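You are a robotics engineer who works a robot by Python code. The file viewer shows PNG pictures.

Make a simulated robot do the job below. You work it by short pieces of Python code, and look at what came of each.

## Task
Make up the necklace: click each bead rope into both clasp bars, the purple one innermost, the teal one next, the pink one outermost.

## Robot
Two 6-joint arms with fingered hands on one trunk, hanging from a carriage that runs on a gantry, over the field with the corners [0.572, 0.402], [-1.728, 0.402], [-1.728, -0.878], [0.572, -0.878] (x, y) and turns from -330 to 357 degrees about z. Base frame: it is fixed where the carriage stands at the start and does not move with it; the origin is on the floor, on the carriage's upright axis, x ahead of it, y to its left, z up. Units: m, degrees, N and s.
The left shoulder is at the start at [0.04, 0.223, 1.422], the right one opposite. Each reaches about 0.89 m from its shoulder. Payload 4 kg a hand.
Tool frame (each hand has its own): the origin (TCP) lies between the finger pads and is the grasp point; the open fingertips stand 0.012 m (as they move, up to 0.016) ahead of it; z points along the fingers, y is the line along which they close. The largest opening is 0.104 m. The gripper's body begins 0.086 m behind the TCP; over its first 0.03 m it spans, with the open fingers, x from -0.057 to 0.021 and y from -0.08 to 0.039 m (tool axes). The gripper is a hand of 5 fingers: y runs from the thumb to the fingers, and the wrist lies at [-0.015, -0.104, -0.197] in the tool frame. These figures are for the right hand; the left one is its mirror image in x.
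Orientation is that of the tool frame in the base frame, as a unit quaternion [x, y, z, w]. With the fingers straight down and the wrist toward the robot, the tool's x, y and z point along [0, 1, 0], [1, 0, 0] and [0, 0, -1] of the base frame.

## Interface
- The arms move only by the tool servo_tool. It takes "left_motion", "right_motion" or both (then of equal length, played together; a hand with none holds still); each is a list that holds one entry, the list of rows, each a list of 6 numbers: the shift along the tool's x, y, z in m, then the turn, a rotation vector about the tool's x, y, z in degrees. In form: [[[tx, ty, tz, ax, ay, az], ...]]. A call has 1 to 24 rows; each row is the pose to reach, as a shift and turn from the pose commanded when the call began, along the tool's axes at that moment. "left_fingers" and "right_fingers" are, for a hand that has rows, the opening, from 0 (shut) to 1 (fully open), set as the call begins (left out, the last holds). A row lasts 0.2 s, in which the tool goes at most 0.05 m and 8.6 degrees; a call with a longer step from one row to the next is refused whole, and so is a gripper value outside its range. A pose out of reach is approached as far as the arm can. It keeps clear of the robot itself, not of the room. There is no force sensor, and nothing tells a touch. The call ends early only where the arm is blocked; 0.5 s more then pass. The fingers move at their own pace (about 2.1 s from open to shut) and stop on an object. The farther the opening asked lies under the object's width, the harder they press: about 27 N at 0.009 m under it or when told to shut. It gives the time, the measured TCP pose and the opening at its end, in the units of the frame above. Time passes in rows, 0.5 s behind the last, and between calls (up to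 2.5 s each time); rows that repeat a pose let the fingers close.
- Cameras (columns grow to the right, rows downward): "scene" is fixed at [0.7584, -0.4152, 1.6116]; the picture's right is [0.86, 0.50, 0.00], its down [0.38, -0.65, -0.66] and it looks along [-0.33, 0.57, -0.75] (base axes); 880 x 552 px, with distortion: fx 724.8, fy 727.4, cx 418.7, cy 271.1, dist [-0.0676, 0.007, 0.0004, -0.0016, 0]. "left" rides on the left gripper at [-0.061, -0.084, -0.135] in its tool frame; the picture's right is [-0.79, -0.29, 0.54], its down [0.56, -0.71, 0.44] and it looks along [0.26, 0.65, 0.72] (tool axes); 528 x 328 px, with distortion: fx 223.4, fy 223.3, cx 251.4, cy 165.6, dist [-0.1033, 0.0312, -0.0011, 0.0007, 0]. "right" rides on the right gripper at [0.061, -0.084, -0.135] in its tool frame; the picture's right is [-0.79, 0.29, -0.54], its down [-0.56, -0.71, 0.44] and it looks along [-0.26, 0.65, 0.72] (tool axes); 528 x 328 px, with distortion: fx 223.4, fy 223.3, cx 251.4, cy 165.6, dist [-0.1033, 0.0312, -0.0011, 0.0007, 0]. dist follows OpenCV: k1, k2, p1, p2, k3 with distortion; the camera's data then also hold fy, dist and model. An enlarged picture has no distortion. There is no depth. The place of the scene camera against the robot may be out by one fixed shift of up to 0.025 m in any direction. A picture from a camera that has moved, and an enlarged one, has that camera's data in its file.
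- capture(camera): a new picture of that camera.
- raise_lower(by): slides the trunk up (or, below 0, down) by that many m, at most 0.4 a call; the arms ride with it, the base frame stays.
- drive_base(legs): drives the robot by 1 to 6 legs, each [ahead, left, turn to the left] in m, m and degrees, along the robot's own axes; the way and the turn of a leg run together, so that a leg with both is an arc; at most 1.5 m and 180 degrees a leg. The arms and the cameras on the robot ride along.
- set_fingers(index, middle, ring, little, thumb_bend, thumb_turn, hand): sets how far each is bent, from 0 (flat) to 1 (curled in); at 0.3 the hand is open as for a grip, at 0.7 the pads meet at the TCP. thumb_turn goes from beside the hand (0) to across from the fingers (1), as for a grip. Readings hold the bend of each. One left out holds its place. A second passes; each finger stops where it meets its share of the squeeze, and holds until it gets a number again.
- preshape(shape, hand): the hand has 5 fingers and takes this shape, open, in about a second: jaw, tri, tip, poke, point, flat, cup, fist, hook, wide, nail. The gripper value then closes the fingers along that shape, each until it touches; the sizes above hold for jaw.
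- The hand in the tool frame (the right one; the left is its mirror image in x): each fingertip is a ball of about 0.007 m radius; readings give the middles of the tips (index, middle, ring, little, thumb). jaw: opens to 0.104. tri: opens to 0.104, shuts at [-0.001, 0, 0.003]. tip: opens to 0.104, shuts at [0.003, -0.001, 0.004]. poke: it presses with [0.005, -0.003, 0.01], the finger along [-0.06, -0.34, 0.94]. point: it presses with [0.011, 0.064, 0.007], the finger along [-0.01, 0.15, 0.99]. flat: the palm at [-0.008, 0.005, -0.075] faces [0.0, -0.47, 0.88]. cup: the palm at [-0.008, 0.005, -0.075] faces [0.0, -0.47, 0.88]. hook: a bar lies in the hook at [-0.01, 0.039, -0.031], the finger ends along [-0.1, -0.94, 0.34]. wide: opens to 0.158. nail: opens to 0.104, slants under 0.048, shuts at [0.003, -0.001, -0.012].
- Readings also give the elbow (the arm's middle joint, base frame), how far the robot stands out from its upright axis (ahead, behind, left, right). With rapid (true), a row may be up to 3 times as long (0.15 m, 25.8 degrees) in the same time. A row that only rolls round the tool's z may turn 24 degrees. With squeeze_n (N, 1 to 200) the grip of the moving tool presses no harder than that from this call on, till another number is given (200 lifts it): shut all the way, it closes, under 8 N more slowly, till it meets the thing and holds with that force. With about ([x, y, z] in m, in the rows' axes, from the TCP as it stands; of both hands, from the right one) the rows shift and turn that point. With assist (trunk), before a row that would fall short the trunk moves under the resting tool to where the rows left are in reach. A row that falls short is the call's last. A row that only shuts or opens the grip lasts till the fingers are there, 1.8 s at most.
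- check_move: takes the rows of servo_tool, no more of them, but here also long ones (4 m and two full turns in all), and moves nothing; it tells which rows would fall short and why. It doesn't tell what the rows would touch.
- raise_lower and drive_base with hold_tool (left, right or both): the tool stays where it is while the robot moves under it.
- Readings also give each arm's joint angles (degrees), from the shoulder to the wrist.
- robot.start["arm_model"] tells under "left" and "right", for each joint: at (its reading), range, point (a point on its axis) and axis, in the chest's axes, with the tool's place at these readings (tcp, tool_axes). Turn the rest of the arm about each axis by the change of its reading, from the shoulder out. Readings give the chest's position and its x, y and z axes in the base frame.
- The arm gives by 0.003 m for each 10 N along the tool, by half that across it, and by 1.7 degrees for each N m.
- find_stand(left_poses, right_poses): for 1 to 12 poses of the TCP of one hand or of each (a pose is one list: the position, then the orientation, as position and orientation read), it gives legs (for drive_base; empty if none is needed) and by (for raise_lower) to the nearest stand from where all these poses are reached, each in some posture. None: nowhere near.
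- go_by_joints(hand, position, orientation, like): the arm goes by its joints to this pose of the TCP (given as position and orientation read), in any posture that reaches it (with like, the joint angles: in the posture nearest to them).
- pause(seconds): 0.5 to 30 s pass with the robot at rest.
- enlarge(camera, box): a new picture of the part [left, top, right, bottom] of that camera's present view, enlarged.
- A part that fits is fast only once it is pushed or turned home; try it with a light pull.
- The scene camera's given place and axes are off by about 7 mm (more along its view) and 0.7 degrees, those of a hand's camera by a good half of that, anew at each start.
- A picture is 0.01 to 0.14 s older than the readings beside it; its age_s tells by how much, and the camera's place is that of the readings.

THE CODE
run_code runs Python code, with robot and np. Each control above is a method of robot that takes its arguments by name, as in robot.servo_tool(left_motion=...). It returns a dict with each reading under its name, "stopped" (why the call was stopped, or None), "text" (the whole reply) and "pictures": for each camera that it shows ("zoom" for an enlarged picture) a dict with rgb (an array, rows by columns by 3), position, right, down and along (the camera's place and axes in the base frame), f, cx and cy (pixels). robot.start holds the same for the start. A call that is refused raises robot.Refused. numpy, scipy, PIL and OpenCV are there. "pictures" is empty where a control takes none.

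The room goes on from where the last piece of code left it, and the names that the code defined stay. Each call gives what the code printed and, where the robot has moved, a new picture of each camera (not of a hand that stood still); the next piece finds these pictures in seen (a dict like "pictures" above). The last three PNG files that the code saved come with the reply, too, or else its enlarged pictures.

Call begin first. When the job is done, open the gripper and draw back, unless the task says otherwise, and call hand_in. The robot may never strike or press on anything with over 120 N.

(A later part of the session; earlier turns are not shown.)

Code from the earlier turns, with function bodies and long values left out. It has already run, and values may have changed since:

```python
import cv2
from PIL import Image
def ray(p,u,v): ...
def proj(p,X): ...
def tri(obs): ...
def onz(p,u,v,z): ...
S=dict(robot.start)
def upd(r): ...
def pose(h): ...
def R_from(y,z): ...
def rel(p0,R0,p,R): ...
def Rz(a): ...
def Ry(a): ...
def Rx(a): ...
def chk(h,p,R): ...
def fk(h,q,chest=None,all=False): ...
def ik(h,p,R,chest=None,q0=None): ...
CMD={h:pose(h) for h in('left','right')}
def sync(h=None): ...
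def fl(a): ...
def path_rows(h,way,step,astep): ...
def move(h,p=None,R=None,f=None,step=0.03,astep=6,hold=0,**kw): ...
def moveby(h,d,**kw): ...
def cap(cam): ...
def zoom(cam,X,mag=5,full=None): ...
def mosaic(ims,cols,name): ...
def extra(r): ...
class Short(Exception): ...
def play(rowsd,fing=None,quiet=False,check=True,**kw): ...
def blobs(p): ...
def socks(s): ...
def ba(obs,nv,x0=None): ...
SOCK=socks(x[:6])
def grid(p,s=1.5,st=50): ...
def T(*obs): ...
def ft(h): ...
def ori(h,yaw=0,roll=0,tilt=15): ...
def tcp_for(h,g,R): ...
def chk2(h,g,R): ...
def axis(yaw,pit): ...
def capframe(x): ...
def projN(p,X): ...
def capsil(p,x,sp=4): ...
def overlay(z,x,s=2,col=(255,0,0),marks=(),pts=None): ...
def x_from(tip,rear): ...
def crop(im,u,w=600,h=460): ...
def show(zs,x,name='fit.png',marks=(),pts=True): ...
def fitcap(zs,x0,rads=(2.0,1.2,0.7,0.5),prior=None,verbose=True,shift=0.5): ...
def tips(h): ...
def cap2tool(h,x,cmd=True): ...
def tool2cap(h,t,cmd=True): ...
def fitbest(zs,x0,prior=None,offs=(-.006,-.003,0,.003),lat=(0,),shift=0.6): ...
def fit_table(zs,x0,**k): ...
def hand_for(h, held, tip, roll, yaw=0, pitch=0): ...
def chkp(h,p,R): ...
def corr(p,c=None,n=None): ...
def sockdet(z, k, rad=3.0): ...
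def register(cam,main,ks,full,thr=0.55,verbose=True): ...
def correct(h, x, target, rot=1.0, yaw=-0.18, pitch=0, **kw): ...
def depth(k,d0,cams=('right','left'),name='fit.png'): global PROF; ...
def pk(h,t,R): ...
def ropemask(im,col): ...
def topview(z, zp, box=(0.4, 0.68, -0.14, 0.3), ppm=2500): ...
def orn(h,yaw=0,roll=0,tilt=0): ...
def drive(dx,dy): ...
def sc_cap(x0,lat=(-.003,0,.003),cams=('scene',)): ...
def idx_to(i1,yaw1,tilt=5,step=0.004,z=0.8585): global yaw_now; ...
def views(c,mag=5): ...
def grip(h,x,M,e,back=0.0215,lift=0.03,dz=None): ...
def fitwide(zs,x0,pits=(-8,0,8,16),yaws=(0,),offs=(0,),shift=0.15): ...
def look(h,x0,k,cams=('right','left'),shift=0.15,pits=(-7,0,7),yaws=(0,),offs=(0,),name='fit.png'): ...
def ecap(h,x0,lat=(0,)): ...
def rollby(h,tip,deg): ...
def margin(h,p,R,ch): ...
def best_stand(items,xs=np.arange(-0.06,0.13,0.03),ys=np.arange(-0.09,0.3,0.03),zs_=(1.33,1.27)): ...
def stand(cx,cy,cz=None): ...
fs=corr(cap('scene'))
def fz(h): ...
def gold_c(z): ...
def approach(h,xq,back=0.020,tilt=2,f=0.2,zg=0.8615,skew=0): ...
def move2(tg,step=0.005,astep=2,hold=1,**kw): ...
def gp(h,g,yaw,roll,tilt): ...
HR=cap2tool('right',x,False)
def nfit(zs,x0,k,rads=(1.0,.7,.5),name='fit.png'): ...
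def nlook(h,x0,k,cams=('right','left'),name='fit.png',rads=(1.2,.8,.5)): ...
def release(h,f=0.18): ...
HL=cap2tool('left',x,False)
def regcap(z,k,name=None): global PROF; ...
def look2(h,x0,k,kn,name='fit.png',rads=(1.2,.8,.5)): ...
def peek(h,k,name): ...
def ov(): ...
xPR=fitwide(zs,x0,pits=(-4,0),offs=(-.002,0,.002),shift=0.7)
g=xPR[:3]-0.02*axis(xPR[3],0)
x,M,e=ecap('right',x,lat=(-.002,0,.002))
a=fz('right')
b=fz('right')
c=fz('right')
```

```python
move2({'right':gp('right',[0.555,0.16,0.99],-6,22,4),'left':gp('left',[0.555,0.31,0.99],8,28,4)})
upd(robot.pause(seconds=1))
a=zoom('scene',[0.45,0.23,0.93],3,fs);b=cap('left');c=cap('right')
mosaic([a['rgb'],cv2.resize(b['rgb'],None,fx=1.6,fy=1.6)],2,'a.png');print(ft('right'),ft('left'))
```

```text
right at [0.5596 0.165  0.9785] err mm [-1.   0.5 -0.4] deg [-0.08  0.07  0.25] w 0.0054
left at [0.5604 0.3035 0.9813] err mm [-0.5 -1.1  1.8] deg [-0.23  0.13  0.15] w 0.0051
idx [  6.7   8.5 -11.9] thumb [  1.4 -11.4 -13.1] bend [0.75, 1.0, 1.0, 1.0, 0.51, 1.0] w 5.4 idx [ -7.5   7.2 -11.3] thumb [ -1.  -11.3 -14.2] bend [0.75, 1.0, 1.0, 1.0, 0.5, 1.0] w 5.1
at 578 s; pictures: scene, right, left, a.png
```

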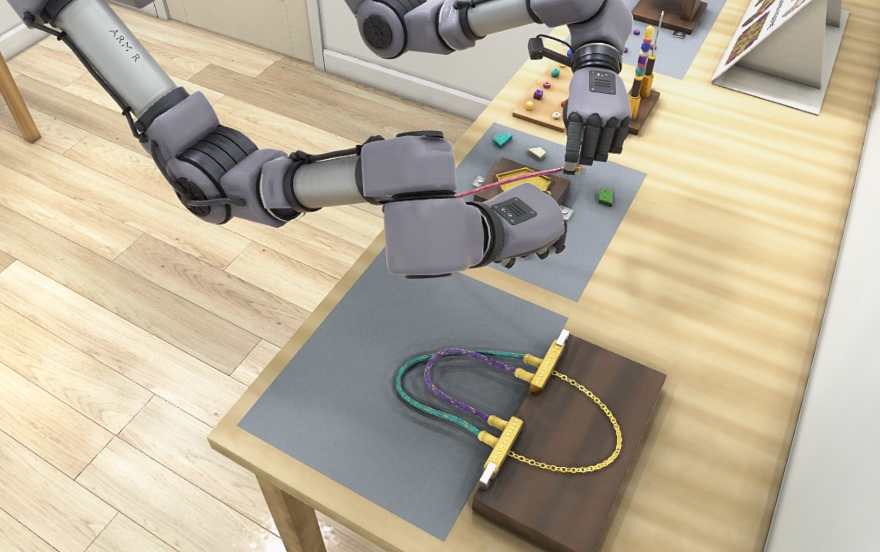

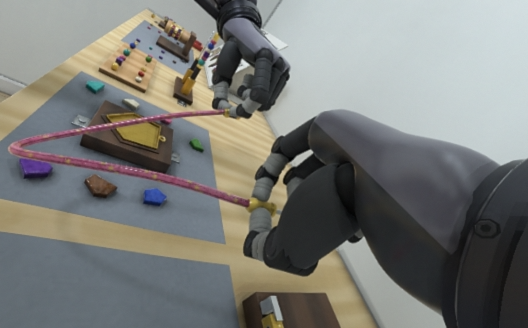

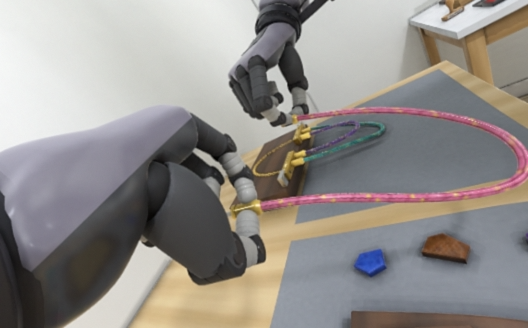

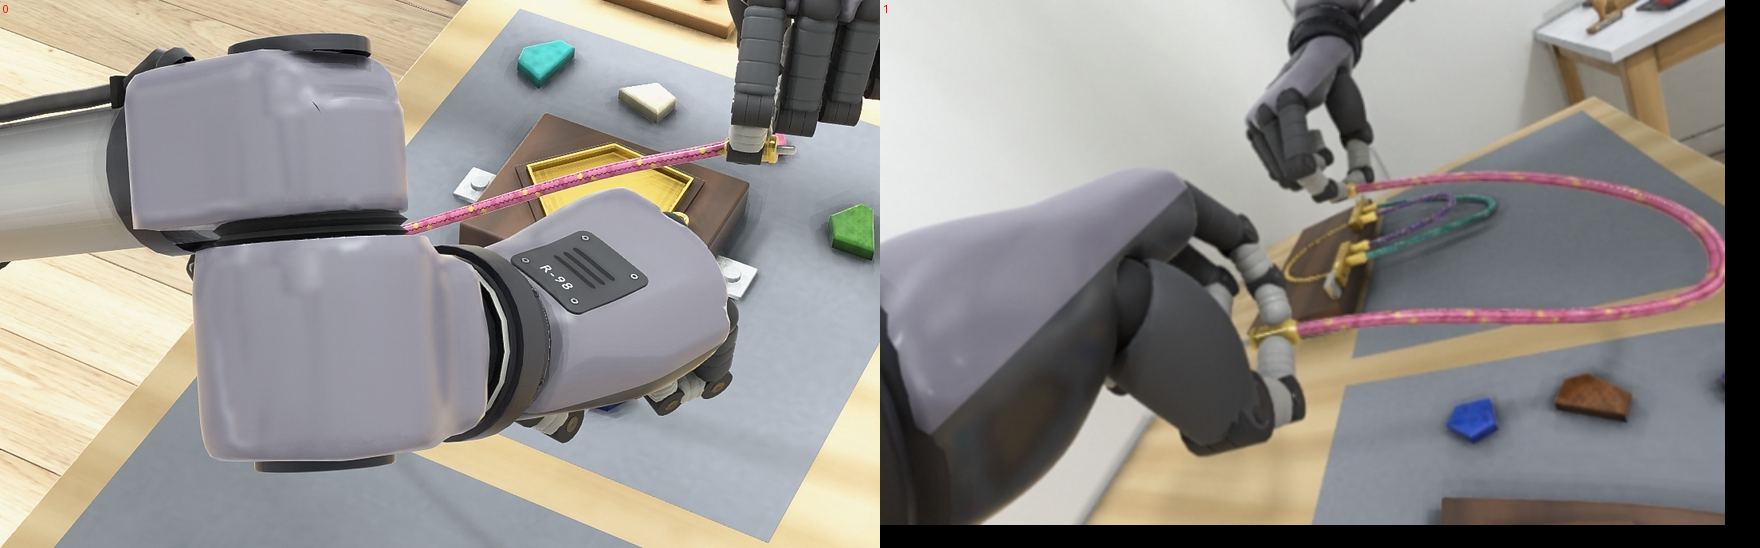

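```python
r=upd(robot.drive_base(legs=[[0.06,-0.215,0]]));print(extra(r),S['chest position']);sync()
print(ft('right'),ft('left'),CMD['right'][0],CMD['left'][0])
x0=tool2cap('right',HR,False);c0=x0[:3]-0.012*axis(*x0[3:])
zs=[zoom(c,c0,6,corr(cap(c))) for c in ('right','left')]
x=fitwide(zs,x0,(-7,0,7),(-6,0,6),(-.002,0),0.15);show(zs,x,'a.png');HRp=cap2tool('right',x,False);print(HRp)
```

```text
[] [-0.0113, 0.065, 1.2805]
idx [  6.2   7.  -11.5] thumb [  0.  -11.2 -13.6] bend [0.75, 1.0, 1.0, 1.0, 0.51, 1.0] w 5.5 idx [ -7.5   7.2 -11.3] thumb [ -1.  -11.3 -14.2] bend [0.75, 1.0, 1.0, 1.0, 0.5, 1.0] w 5.1 [ 0.6191 -0.0497  0.9784] [0.6187 0.09   0.9793]
tip [ 0.6316 -0.0549  0.99  ] yaw -3.2 pitch 8.6 n [93, 46] med mm 0.07 dr -0.21 shift [[-0.24, 0.08], [-0.23, -0.11]]
(array([-0.0132,  0.004 , -0.0113]), array([-0.941 ,  0.3338, -0.0558]))
at 581 s; pictures: scene, right, left, a.png
```

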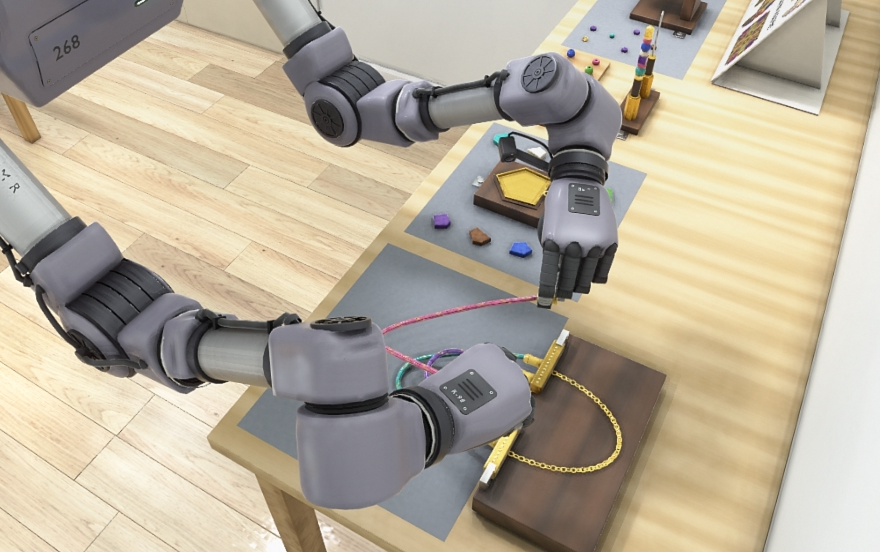

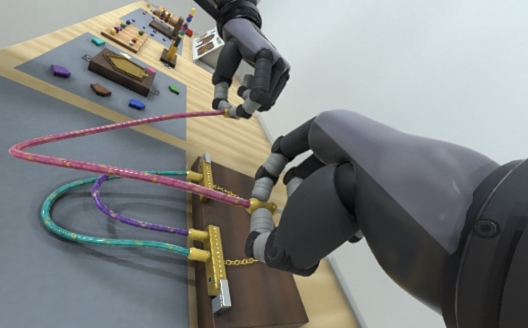

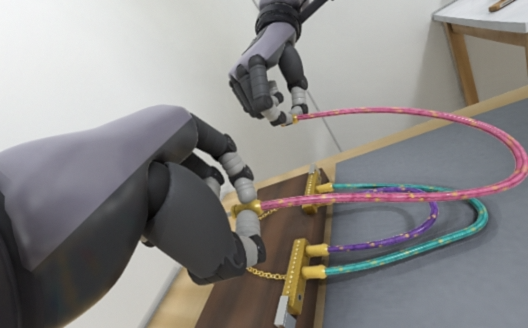

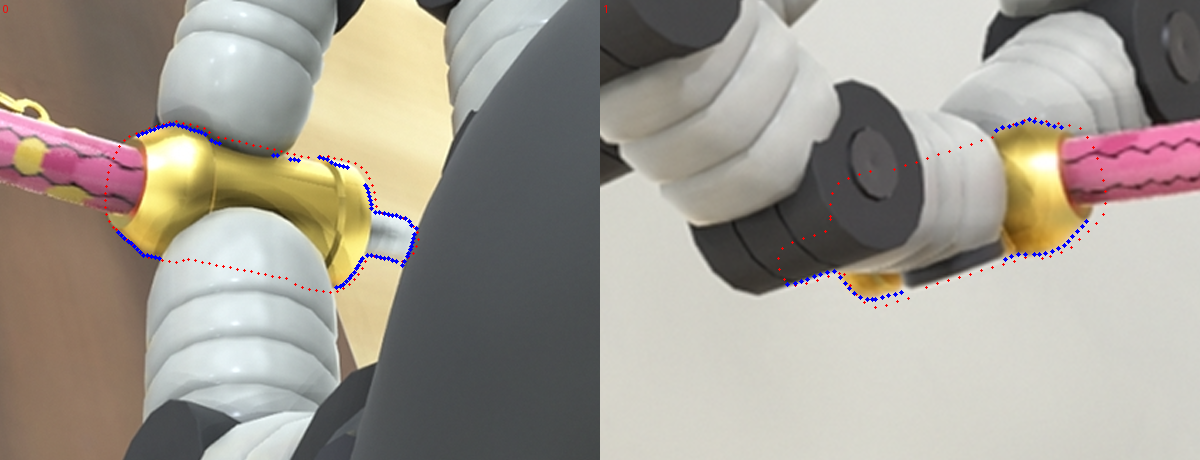

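```python
HR=(HRp[0],(HRp[1]+HR[1])/np.linalg.norm(HRp[1]+HR[1]))
pR,RRi=hand_for('right',HR,SOCK[5]+[-0.02,0,0],33);pR2,_=hand_for('right',HR,SOCK[5]+[0.008,0,0],33)
pLv,RLv=gp('left',[0.660,0.115,0.950],3,35,10)
pL,RLi=hand_for('left',HL,SOCK[0]+[-0.02,0,0],33);pL2,_=hand_for('left',HL,SOCK[0]+[0.008,0,0],33)
items=[('right',pR,RRi),('right',pR2,RRi),('left',pLv,RLv),('right',)+CMD['right'],('left',)+CMD['left'],('left',pL,RLi),('left',pL2,RLi)]
b=best_stand(items,xs=np.arange(0,0.09,0.02),ys=np.arange(0.0,0.1,0.02),zs_=(1.28,));print(b)
stand(b[0][1],b[0][2])
pA,RA=hand_for('right',HR,SOCK[5]+[-0.013,-0.005,0.050],33,yaw=-3)
move2({'right':(pA,RA),'left':(pLv+[-0.01,0,0.015],RLv)},step=0.005,astep=2)
x0=tool2cap('right',HR,False)
x,zs=look('right',x0,5,pits=(-7,0,7),yaws=(-5,0,5))
HR=cap2tool('right',x,False);print(HR)
```

```text
[(np.float64(12.6), np.float64(0.02), np.float64(0.02), 1.28), (np.float64(12.4), np.float64(0.04), np.float64(0.02), 1.28), (np.float64(12.0), np.float64(0.02), np.float64(0.04), 1.28), (np.float64(11.2), np.float64(0.06), np.float64(0.02), 1.28), (np.float64(10.7), np.float64(0.04), np.float64(0.04), 1.28)]
[] [0.0206, 0.02, 1.2814] [34.3, -4.0, 0.0, 90.0, 50.6, -93.4, -49.6] [31.2, -0.4, 0.0, 92.3, 57.5, -87.5, -47.4] {'left': array([-0.1,  0.2,  0. ]), 'right': array([-0.2,  0.3, -0.1])}
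right at [ 0.5971 -0.0608  0.928 ] err mm [-1.2 -0.1 -0.7] deg [ 0.02  0.21 -0.18] w 0.0054
left at [0.6566 0.1087 0.9567] err mm [-0.1  0.4  0.9] deg [-0.15  0.15  0.15] w 0.0051
right sockets [(0, 0.6)] shift mm [ 1.3 -0.6 -0.2] deg [-0.01 -0.01 -0.05] res [0.3 0.2]
left sockets [(0, 0.92)] shift mm [ 1.1 -0.1  0.7] deg [-0.   -0.01  0.  ] res [-0.2 -0. ]
tip [ 0.614  -0.0665  0.9393] yaw -3.2 pitch 5.4 n [81, 76] med mm 0.06 dr -0.15 shift [[-0.07, 0.03], [-0.06, -0.03]]
tip - socket mm [-11.6  -4.5  52.1] idx [  6.2   7.  -11.5] thumb [  0.  -11.2 -13.6] bend [0.75, 1.0, 1.0, 1.0, 0.51, 1.0] w 5.4
(array([-0.0148,  0.0068, -0.0135]), array([-0.9273,  0.3373, -0.1625]))
at 586 s; pictures: scene, right, left, fit.png
```

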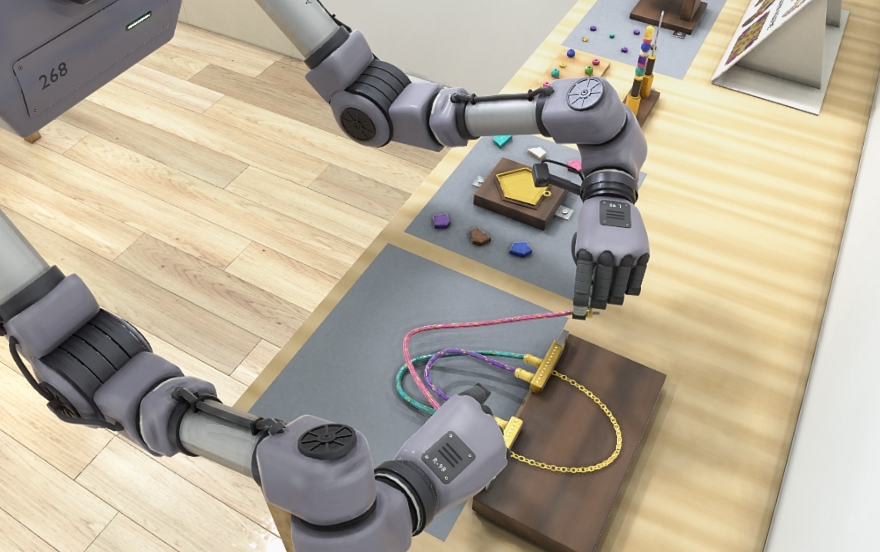

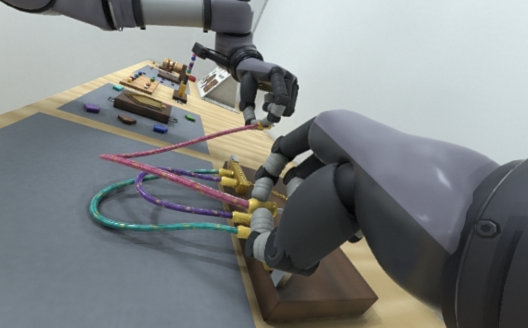

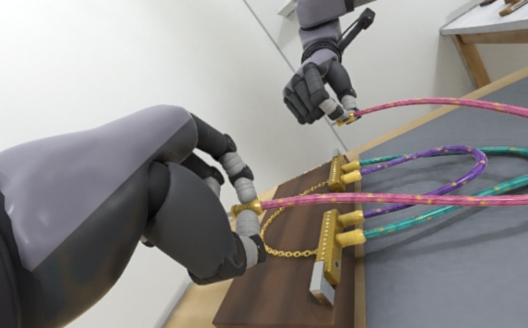

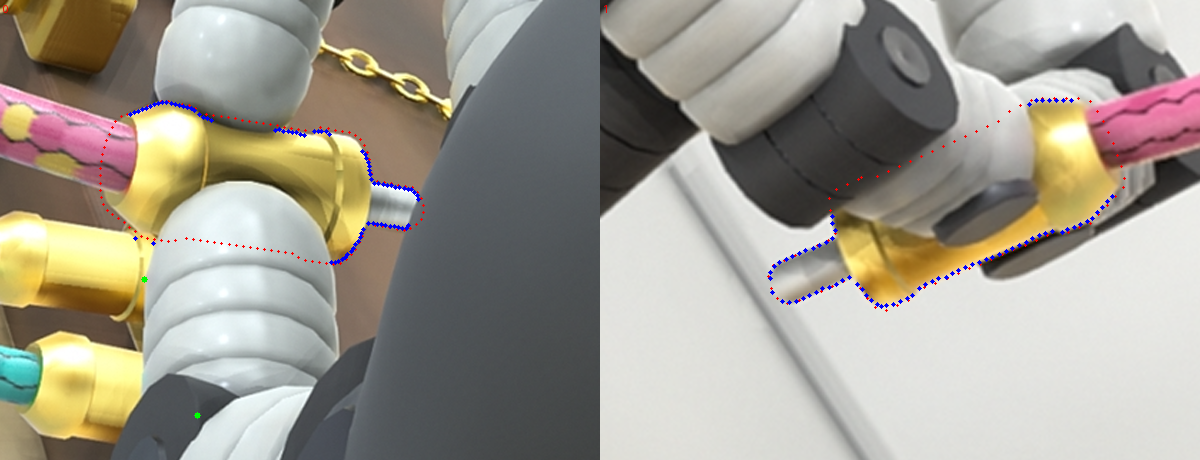

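```python
pA,RA=hand_for('right',HR,SOCK[5]+[-0.011,-0.003,0.015],33,yaw=-0.5)
move2({'right':(pA,RA),'left':(pLv+[-0.005,0,0.0],RLv)},step=0.004,astep=1.5)
x0=tool2cap('right',HR,False)
x,zs=nlook('right',x0,5,rads=(2,1.2,.8,.5))
z=zoom('left',SOCK[5]+[-0.01,0,0.01],3,corr(cap('left')));z2=zoom('right',SOCK[5]+[-0.02,0,0.01],3,corr(cap('right')))
mosaic([cv2.resize(q['rgb'],None,fx=1.5,fy=1.5) for q in (z,z2)],2,'v.png')
p,R=pose('right');print((p+R.apply(np.array(S['right_fingertips']))).round(4))
```

```text
right at [ 0.5953 -0.0589  0.8912] err mm [-1.2  1.3 -1.4] deg [ 0.02  0.07 -0.21] w 0.0054
left at [0.6629 0.1102 0.9418] err mm [1.2 1.9 1. ] deg [-0.15  0.15  0.15] w 0.0051
right sockets [] shift mm [0. 0. 0.] deg [0. 0. 0.] res []
left sockets [(0, 0.92)] shift mm [ 1.   1.2 -0.6] deg [ 0.02 -0.02 -0.01] res [-0.1  0.2]
tip [ 0.6126 -0.0636  0.9022] yaw 4.0 pitch 4.3 n [69, 77] med mm 0.10 dr -0.11 shift [[-0.17, 0.04], [-0.15, -0.02]]
tip - socket mm [-13.   -1.6  15. ]
idx [  6.2   7.  -11.5] thumb [  1.4 -11.3 -14.3] bend [0.75, 1.0, 1.0, 1.0, 0.51, 1.0] w 5.4
[[ 0.5938 -0.0581  0.9059]
 [ 0.613  -0.0954  0.9354]
 [ 0.6289 -0.1041  0.9354]
 [ 0.6437 -0.1125  0.9324]
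 [ 0.5923 -0.0755  0.8982]]
at 590 s; pictures: scene, right, left, fit.png, v.png
```

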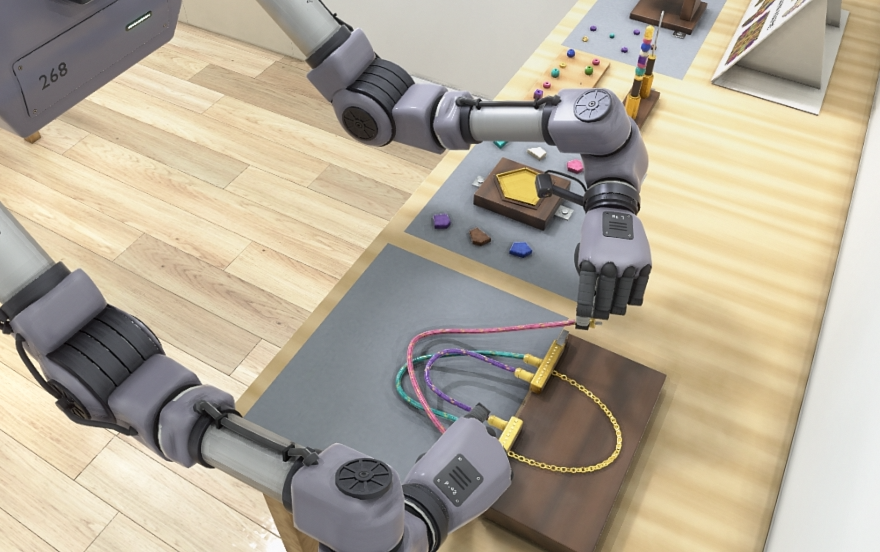

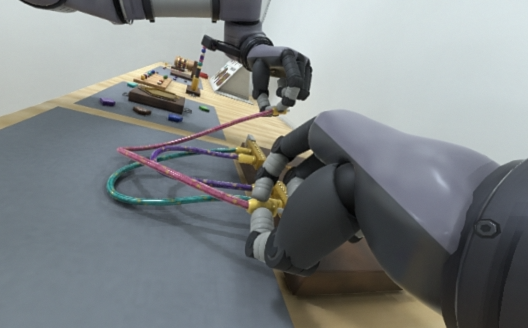

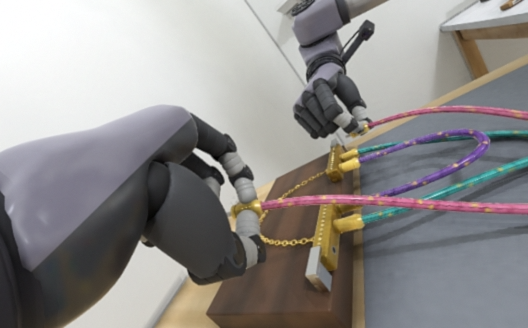

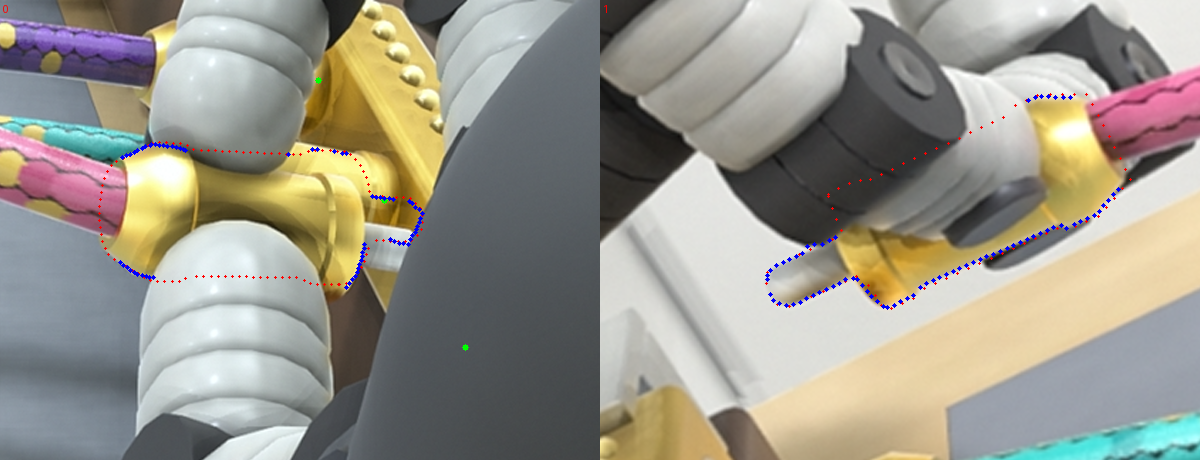

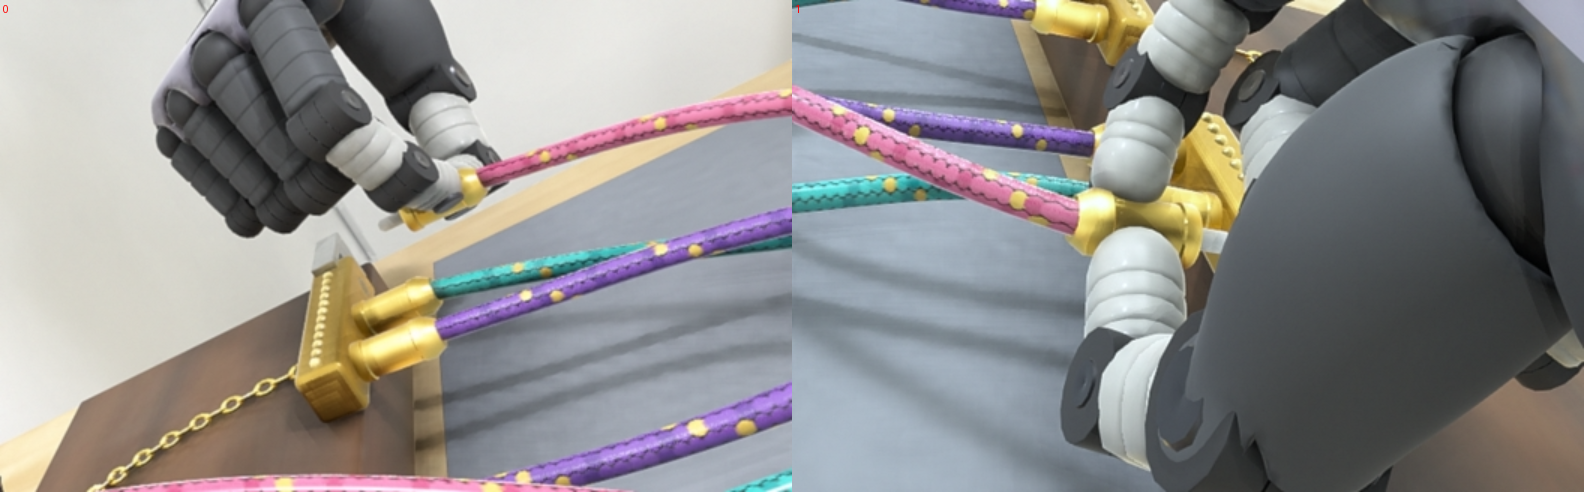

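```python
p,R=pose('right');T=np.array(S['right_fingertips']);print(T*1000)
c=corr(z2);u,v=(1250-792)/1.5,85/1.5
d=c['along']+c['right']*(u-c['cx'])/c['f']+c['down']*(v-c['cy'])/c['f']
o=R.inv().apply(c['position']-p);dt=R.inv().apply(d)
for xs in (-0.002,0.0,-0.004):
    q=o+dt*(xs-o[0])/dt[0];print('DIP tool',(q*1000).round(1),'base',(p+R.apply(q-[0.008,0,0])).round(4))
zs_=zoom('scene',[0.63,0.13,0.9],6,fs);zl=zoom('left',[0.63,0.13,0.9],5,corr(cap('left')));zr=zoom('left',[0.63,-0.08,0.905],6,corr(cap('left')))
mosaic([overlay(zs_,None,1),overlay(zl,None,1.6),overlay(zr,None,1.6,marks=[np.array([0.632,y,0.90]) for y in (-0.07,-0.08,-0.09,-0.1)])],2,'a.png')
```

```text
[[  6.2   7.  -11.5]
 [-10.3  -3.  -59.1]
 [-26.8  -4.6 -66.2]
 [-43.2  -7.6 -70.6]
 [  1.4 -11.3 -14.3]]
DIP tool [ -2.   25.7 -28.1] base [ 0.6179 -0.0553  0.9233]
DIP tool [  0.   22.5 -31.3] base [ 0.6154 -0.0592  0.925 ]
DIP tool [ -4.  29. -25.] base [ 0.6204 -0.0514  0.9215]
at 590 s; pictures: a.png
```

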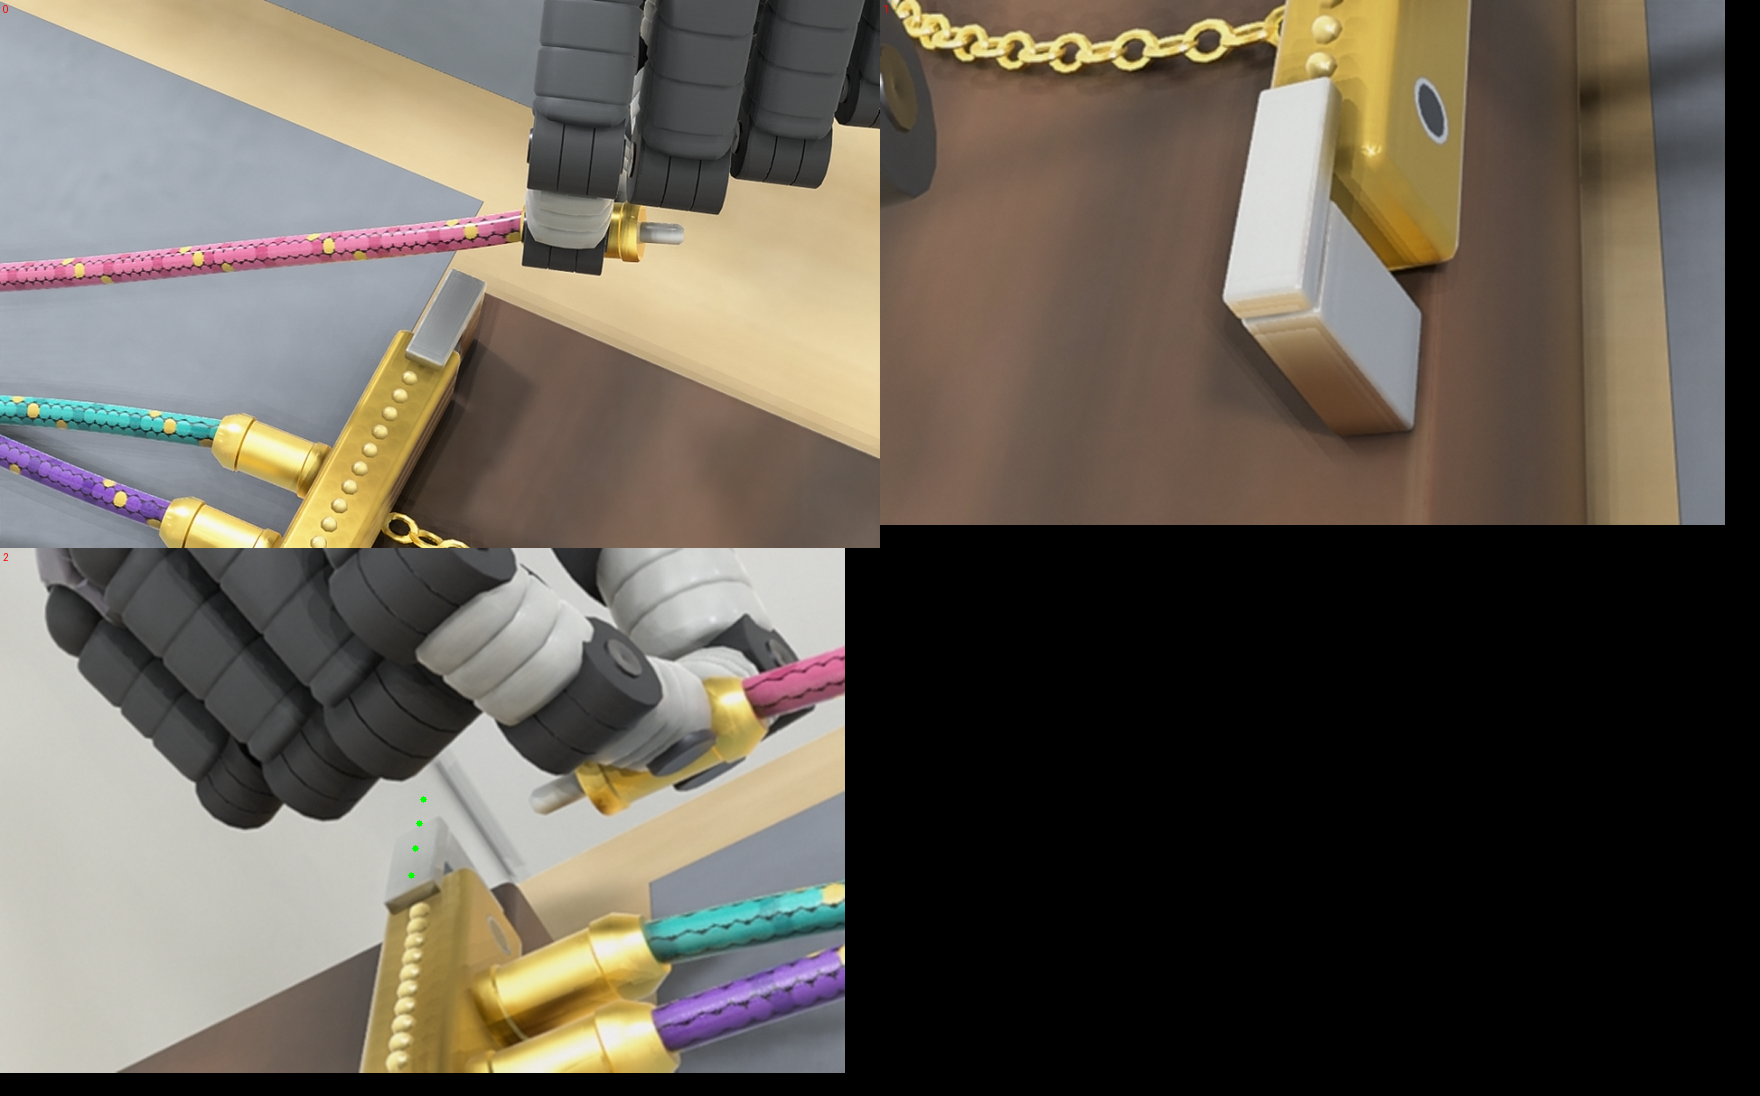

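```python
pA,RA=hand_for('right',HR,SOCK[5]+[-0.009,-0.0005,0.001],31,yaw=0,pitch=0)
move('right',pA,RA,step=0.002,astep=1,hold=1)
x0=tool2cap('right',HR,False)
x,zs=look2('right',x0,5,4,rads=(1.8,1.2,.8,.5))
zr=zoom('left',[0.63,-0.07,0.90],6,corr(cap('left')));Image.fromarray(overlay(zr,None,2)).save('a.png')
```

```text
right at [ 0.5962 -0.0582  0.8792] err mm [-2.2 -0.   0.8] deg [ 0.14  0.08 -0.21] w 0.0054
right reg on cap 4 shift [-1.1 -0.4] n pts 54
left sockets [(0, 0.91)] shift mm [ 1.   1.2 -0.6] deg [ 0.02 -0.02 -0.01] res [-0.1  0.2]
tip [ 0.6151 -0.0646  0.8875] yaw -2.6 pitch 1.7 n [94, 68] med mm 0.07 dr -0.18 shift [[0.25, -0.05], [0.23, 0.0]]
tip - socket mm [-10.6  -2.5   0.2]
idx [  6.2   7.  -11.5] thumb [  1.4 -11.3 -14.3] bend [0.75, 1.0, 1.0, 1.0, 0.51, 1.0] w 5.4
at 592 s; pictures: scene, right, fit.png, reg.png, a.png
```

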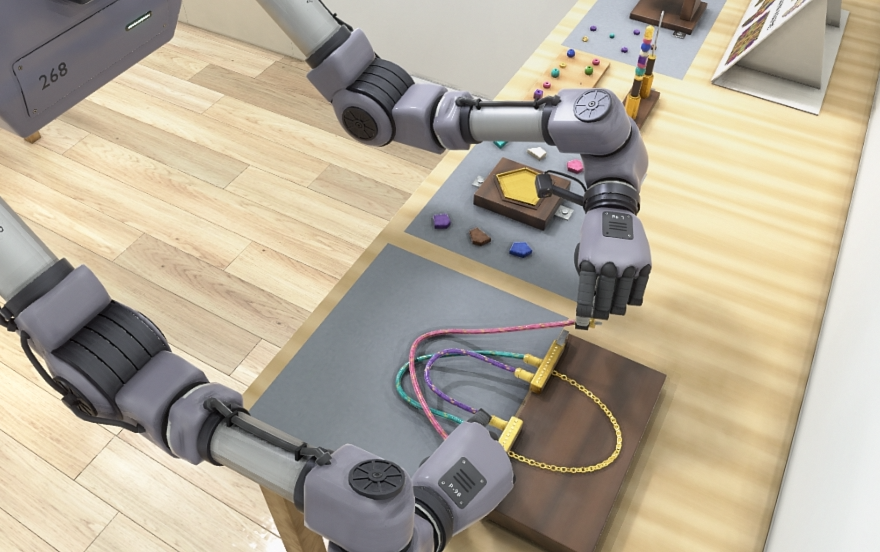

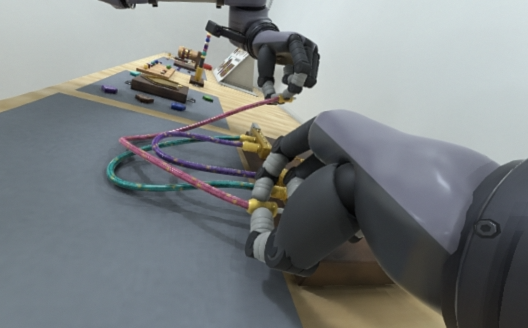

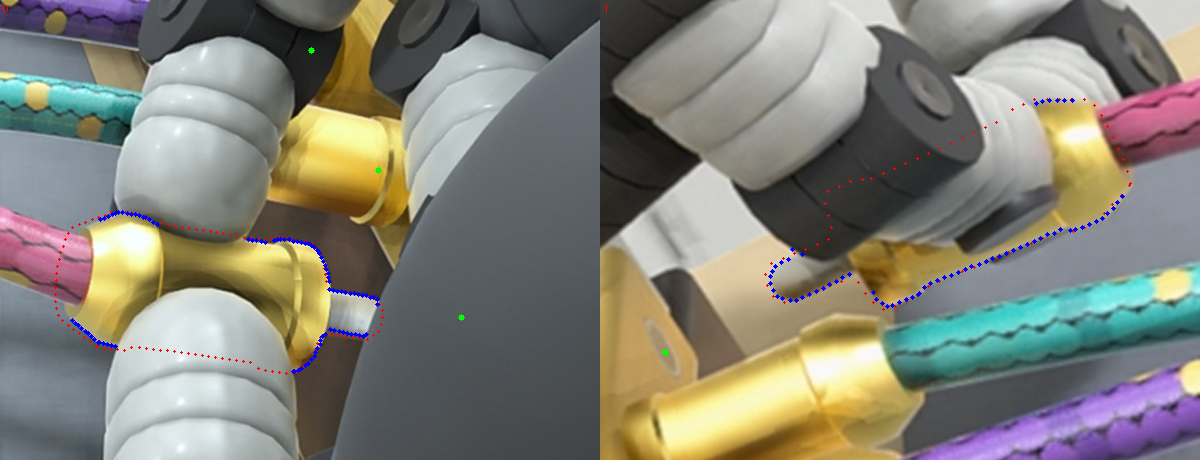

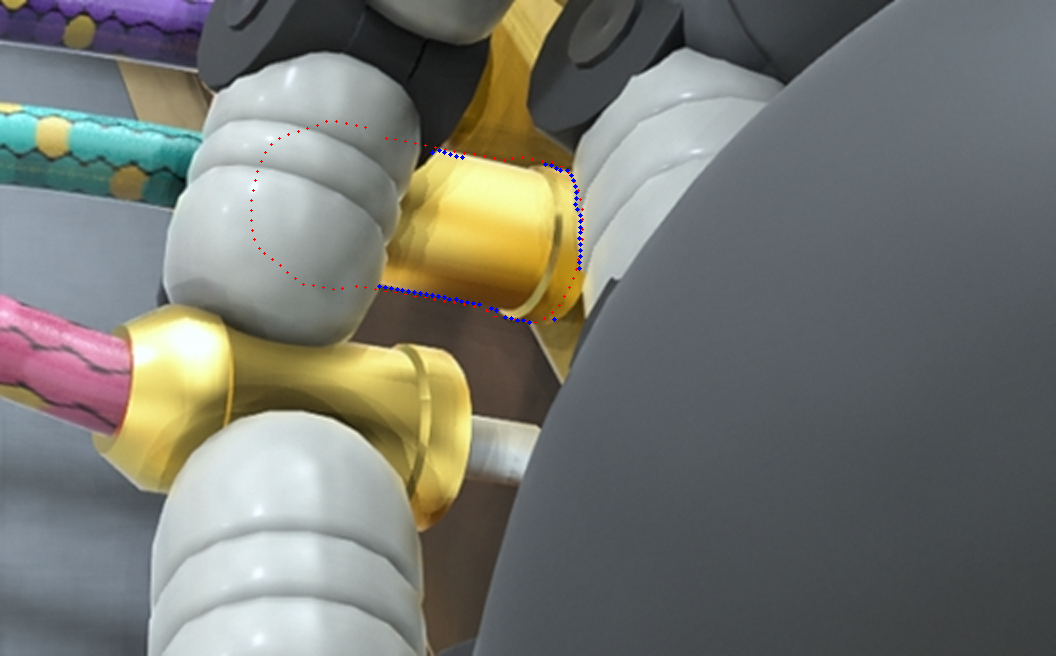

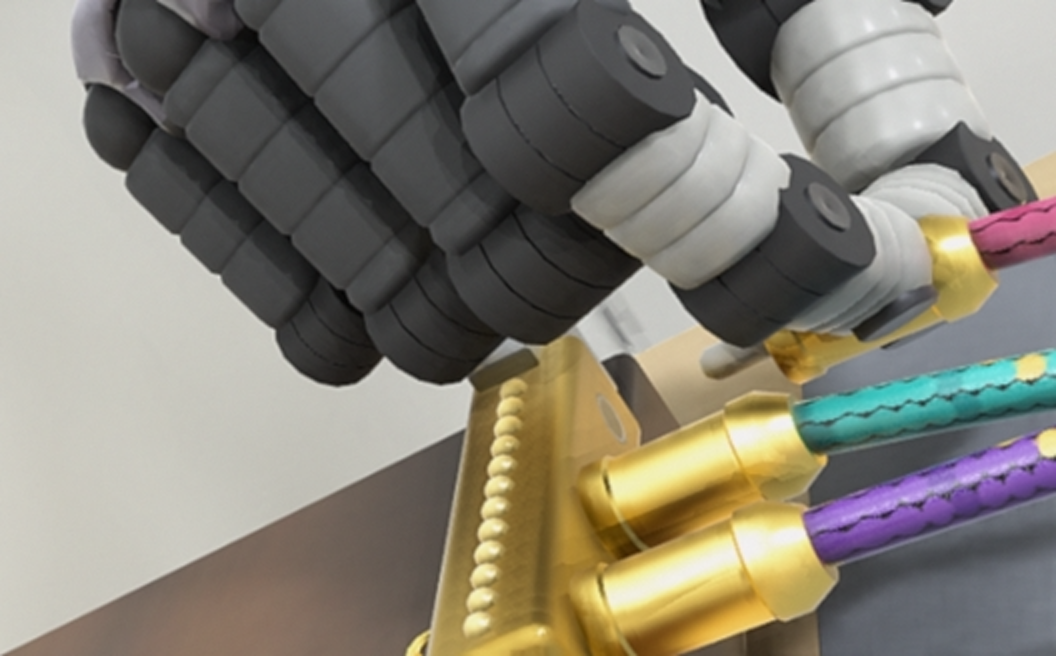

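```python
xe=correct('right',x,SOCK[5]+[-0.004,0,0.0002],rot=0.6,pitch=1,step=0.002)
x,zs=look2('right',xe,5,4)
zr=zoom('left',[0.63,-0.07,0.90],6,corr(cap('left')));Image.fromarray(overlay(zr,None,2)).save('a.png')
```

```text
right at [ 0.6033 -0.0553  0.8792] err mm [-1.5  0.7  0.7] deg [ 0.24 -0.25 -0.18] w 0.0054
right reg on cap 4 shift [-0.76 -0.46] n pts 40
left sockets [(0, 0.91)] shift mm [ 1.   1.2 -0.6] deg [ 0.02 -0.02 -0.01] res [-0.1  0.2]
tip [ 0.6213 -0.0614  0.8877] yaw -1.2 pitch 1.8 n [97, 58] med mm 0.08 dr -0.14 shift [[0.04, 0.01], [0.03, -0.02]]
tip - socket mm [-4.4  0.6  0.5]
idx [  6.2   7.  -11.5] thumb [  1.4 -11.3 -14.3] bend [0.75, 1.0, 1.0, 1.0, 0.51, 1.0] w 5.4
at 593 s; pictures: scene, right, fit.png, reg.png, a.png
```

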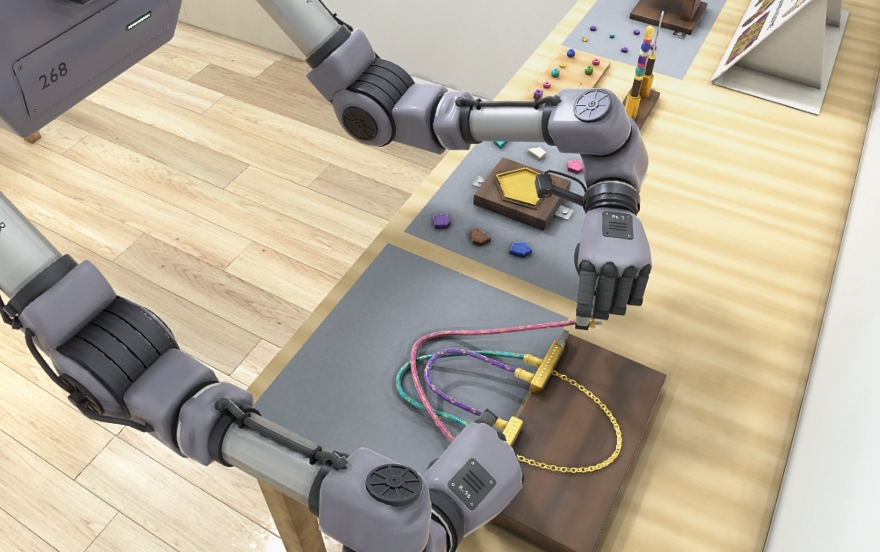

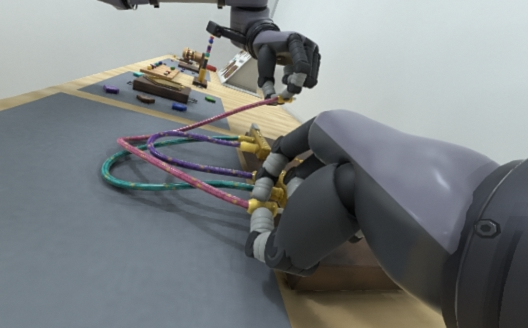

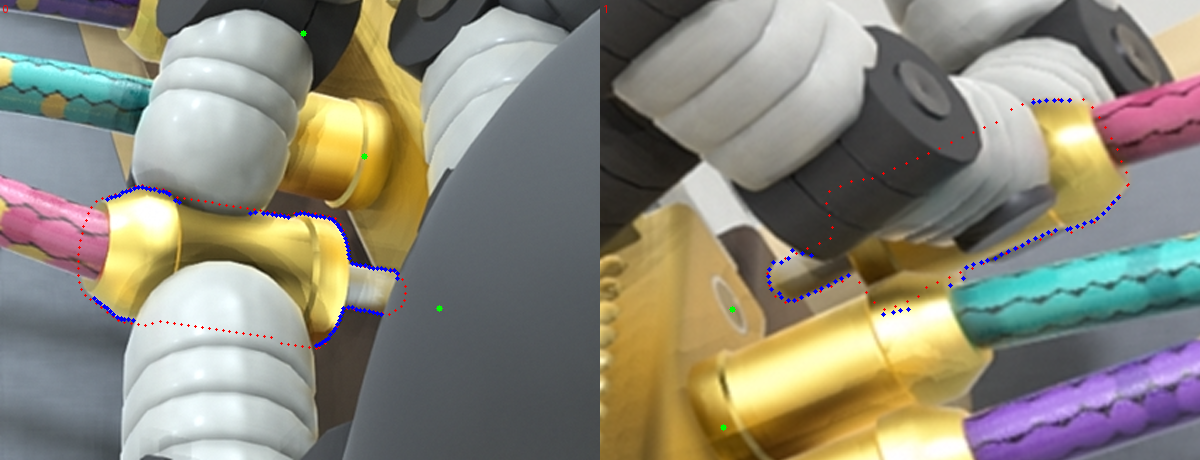

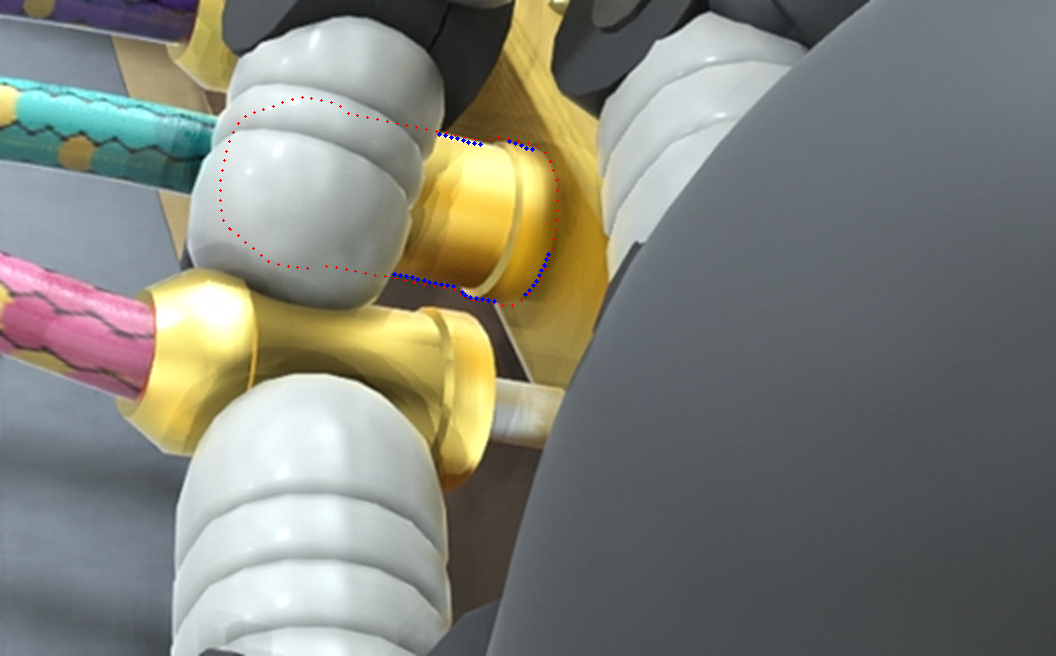

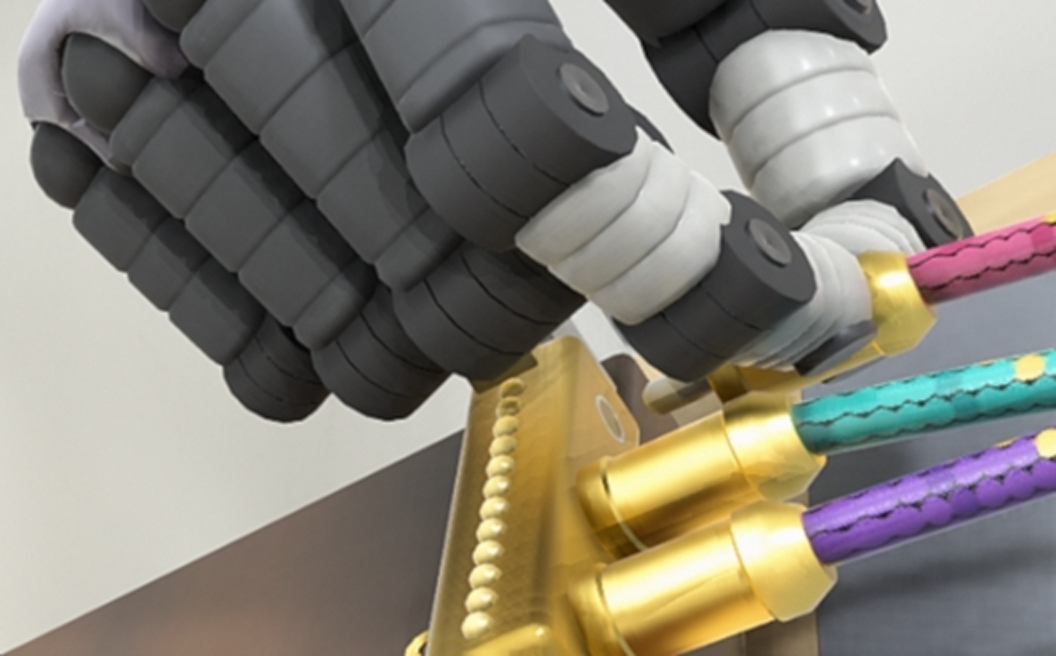

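```python
moveby('right',[0.002,-0.0004,-0.0002],step=0.001,hold=1)
x,zs=look2('right',x+[0.002,-0.0004,-0.0002,0,0],5,4)
e=x[:3]-SOCK[5]
if abs(e[1])<0.0008 and abs(e[2])<0.0008:
    moveby('right',[0.0055,-e[1]*0.6,-(e[2]-0.0003)*0.6],step=0.001,hold=1)
    peek('right',5,'a.png')
```

```text
right at [ 0.605  -0.0547  0.8777] err mm [-1.8  1.7 -0.6] deg [ 0.13 -0.23 -0.17] w 0.0054
right reg on cap 4 shift [ 0.27 -0.67] n pts 29
left sockets [(0, 0.92)] shift mm [ 1.1  1.2 -0.6] deg [ 0.02 -0.02 -0.01] res [-0.1  0.2]
tip [ 0.6238 -0.0616  0.8864] yaw -1.5 pitch 2.0 n [95, 63] med mm 0.08 dr -0.14 shift [[0.03, 0.02], [0.03, -0.04]]
tip - socket mm [-1.9  0.4 -0.9]
idx [  7.    8.6 -12.9] thumb [  1.4 -11.3 -14.3] bend [0.75, 1.0, 1.0, 1.0, 0.51, 1.0] w 5.4
at 594 s; pictures: scene, fit.png, reg.png
```

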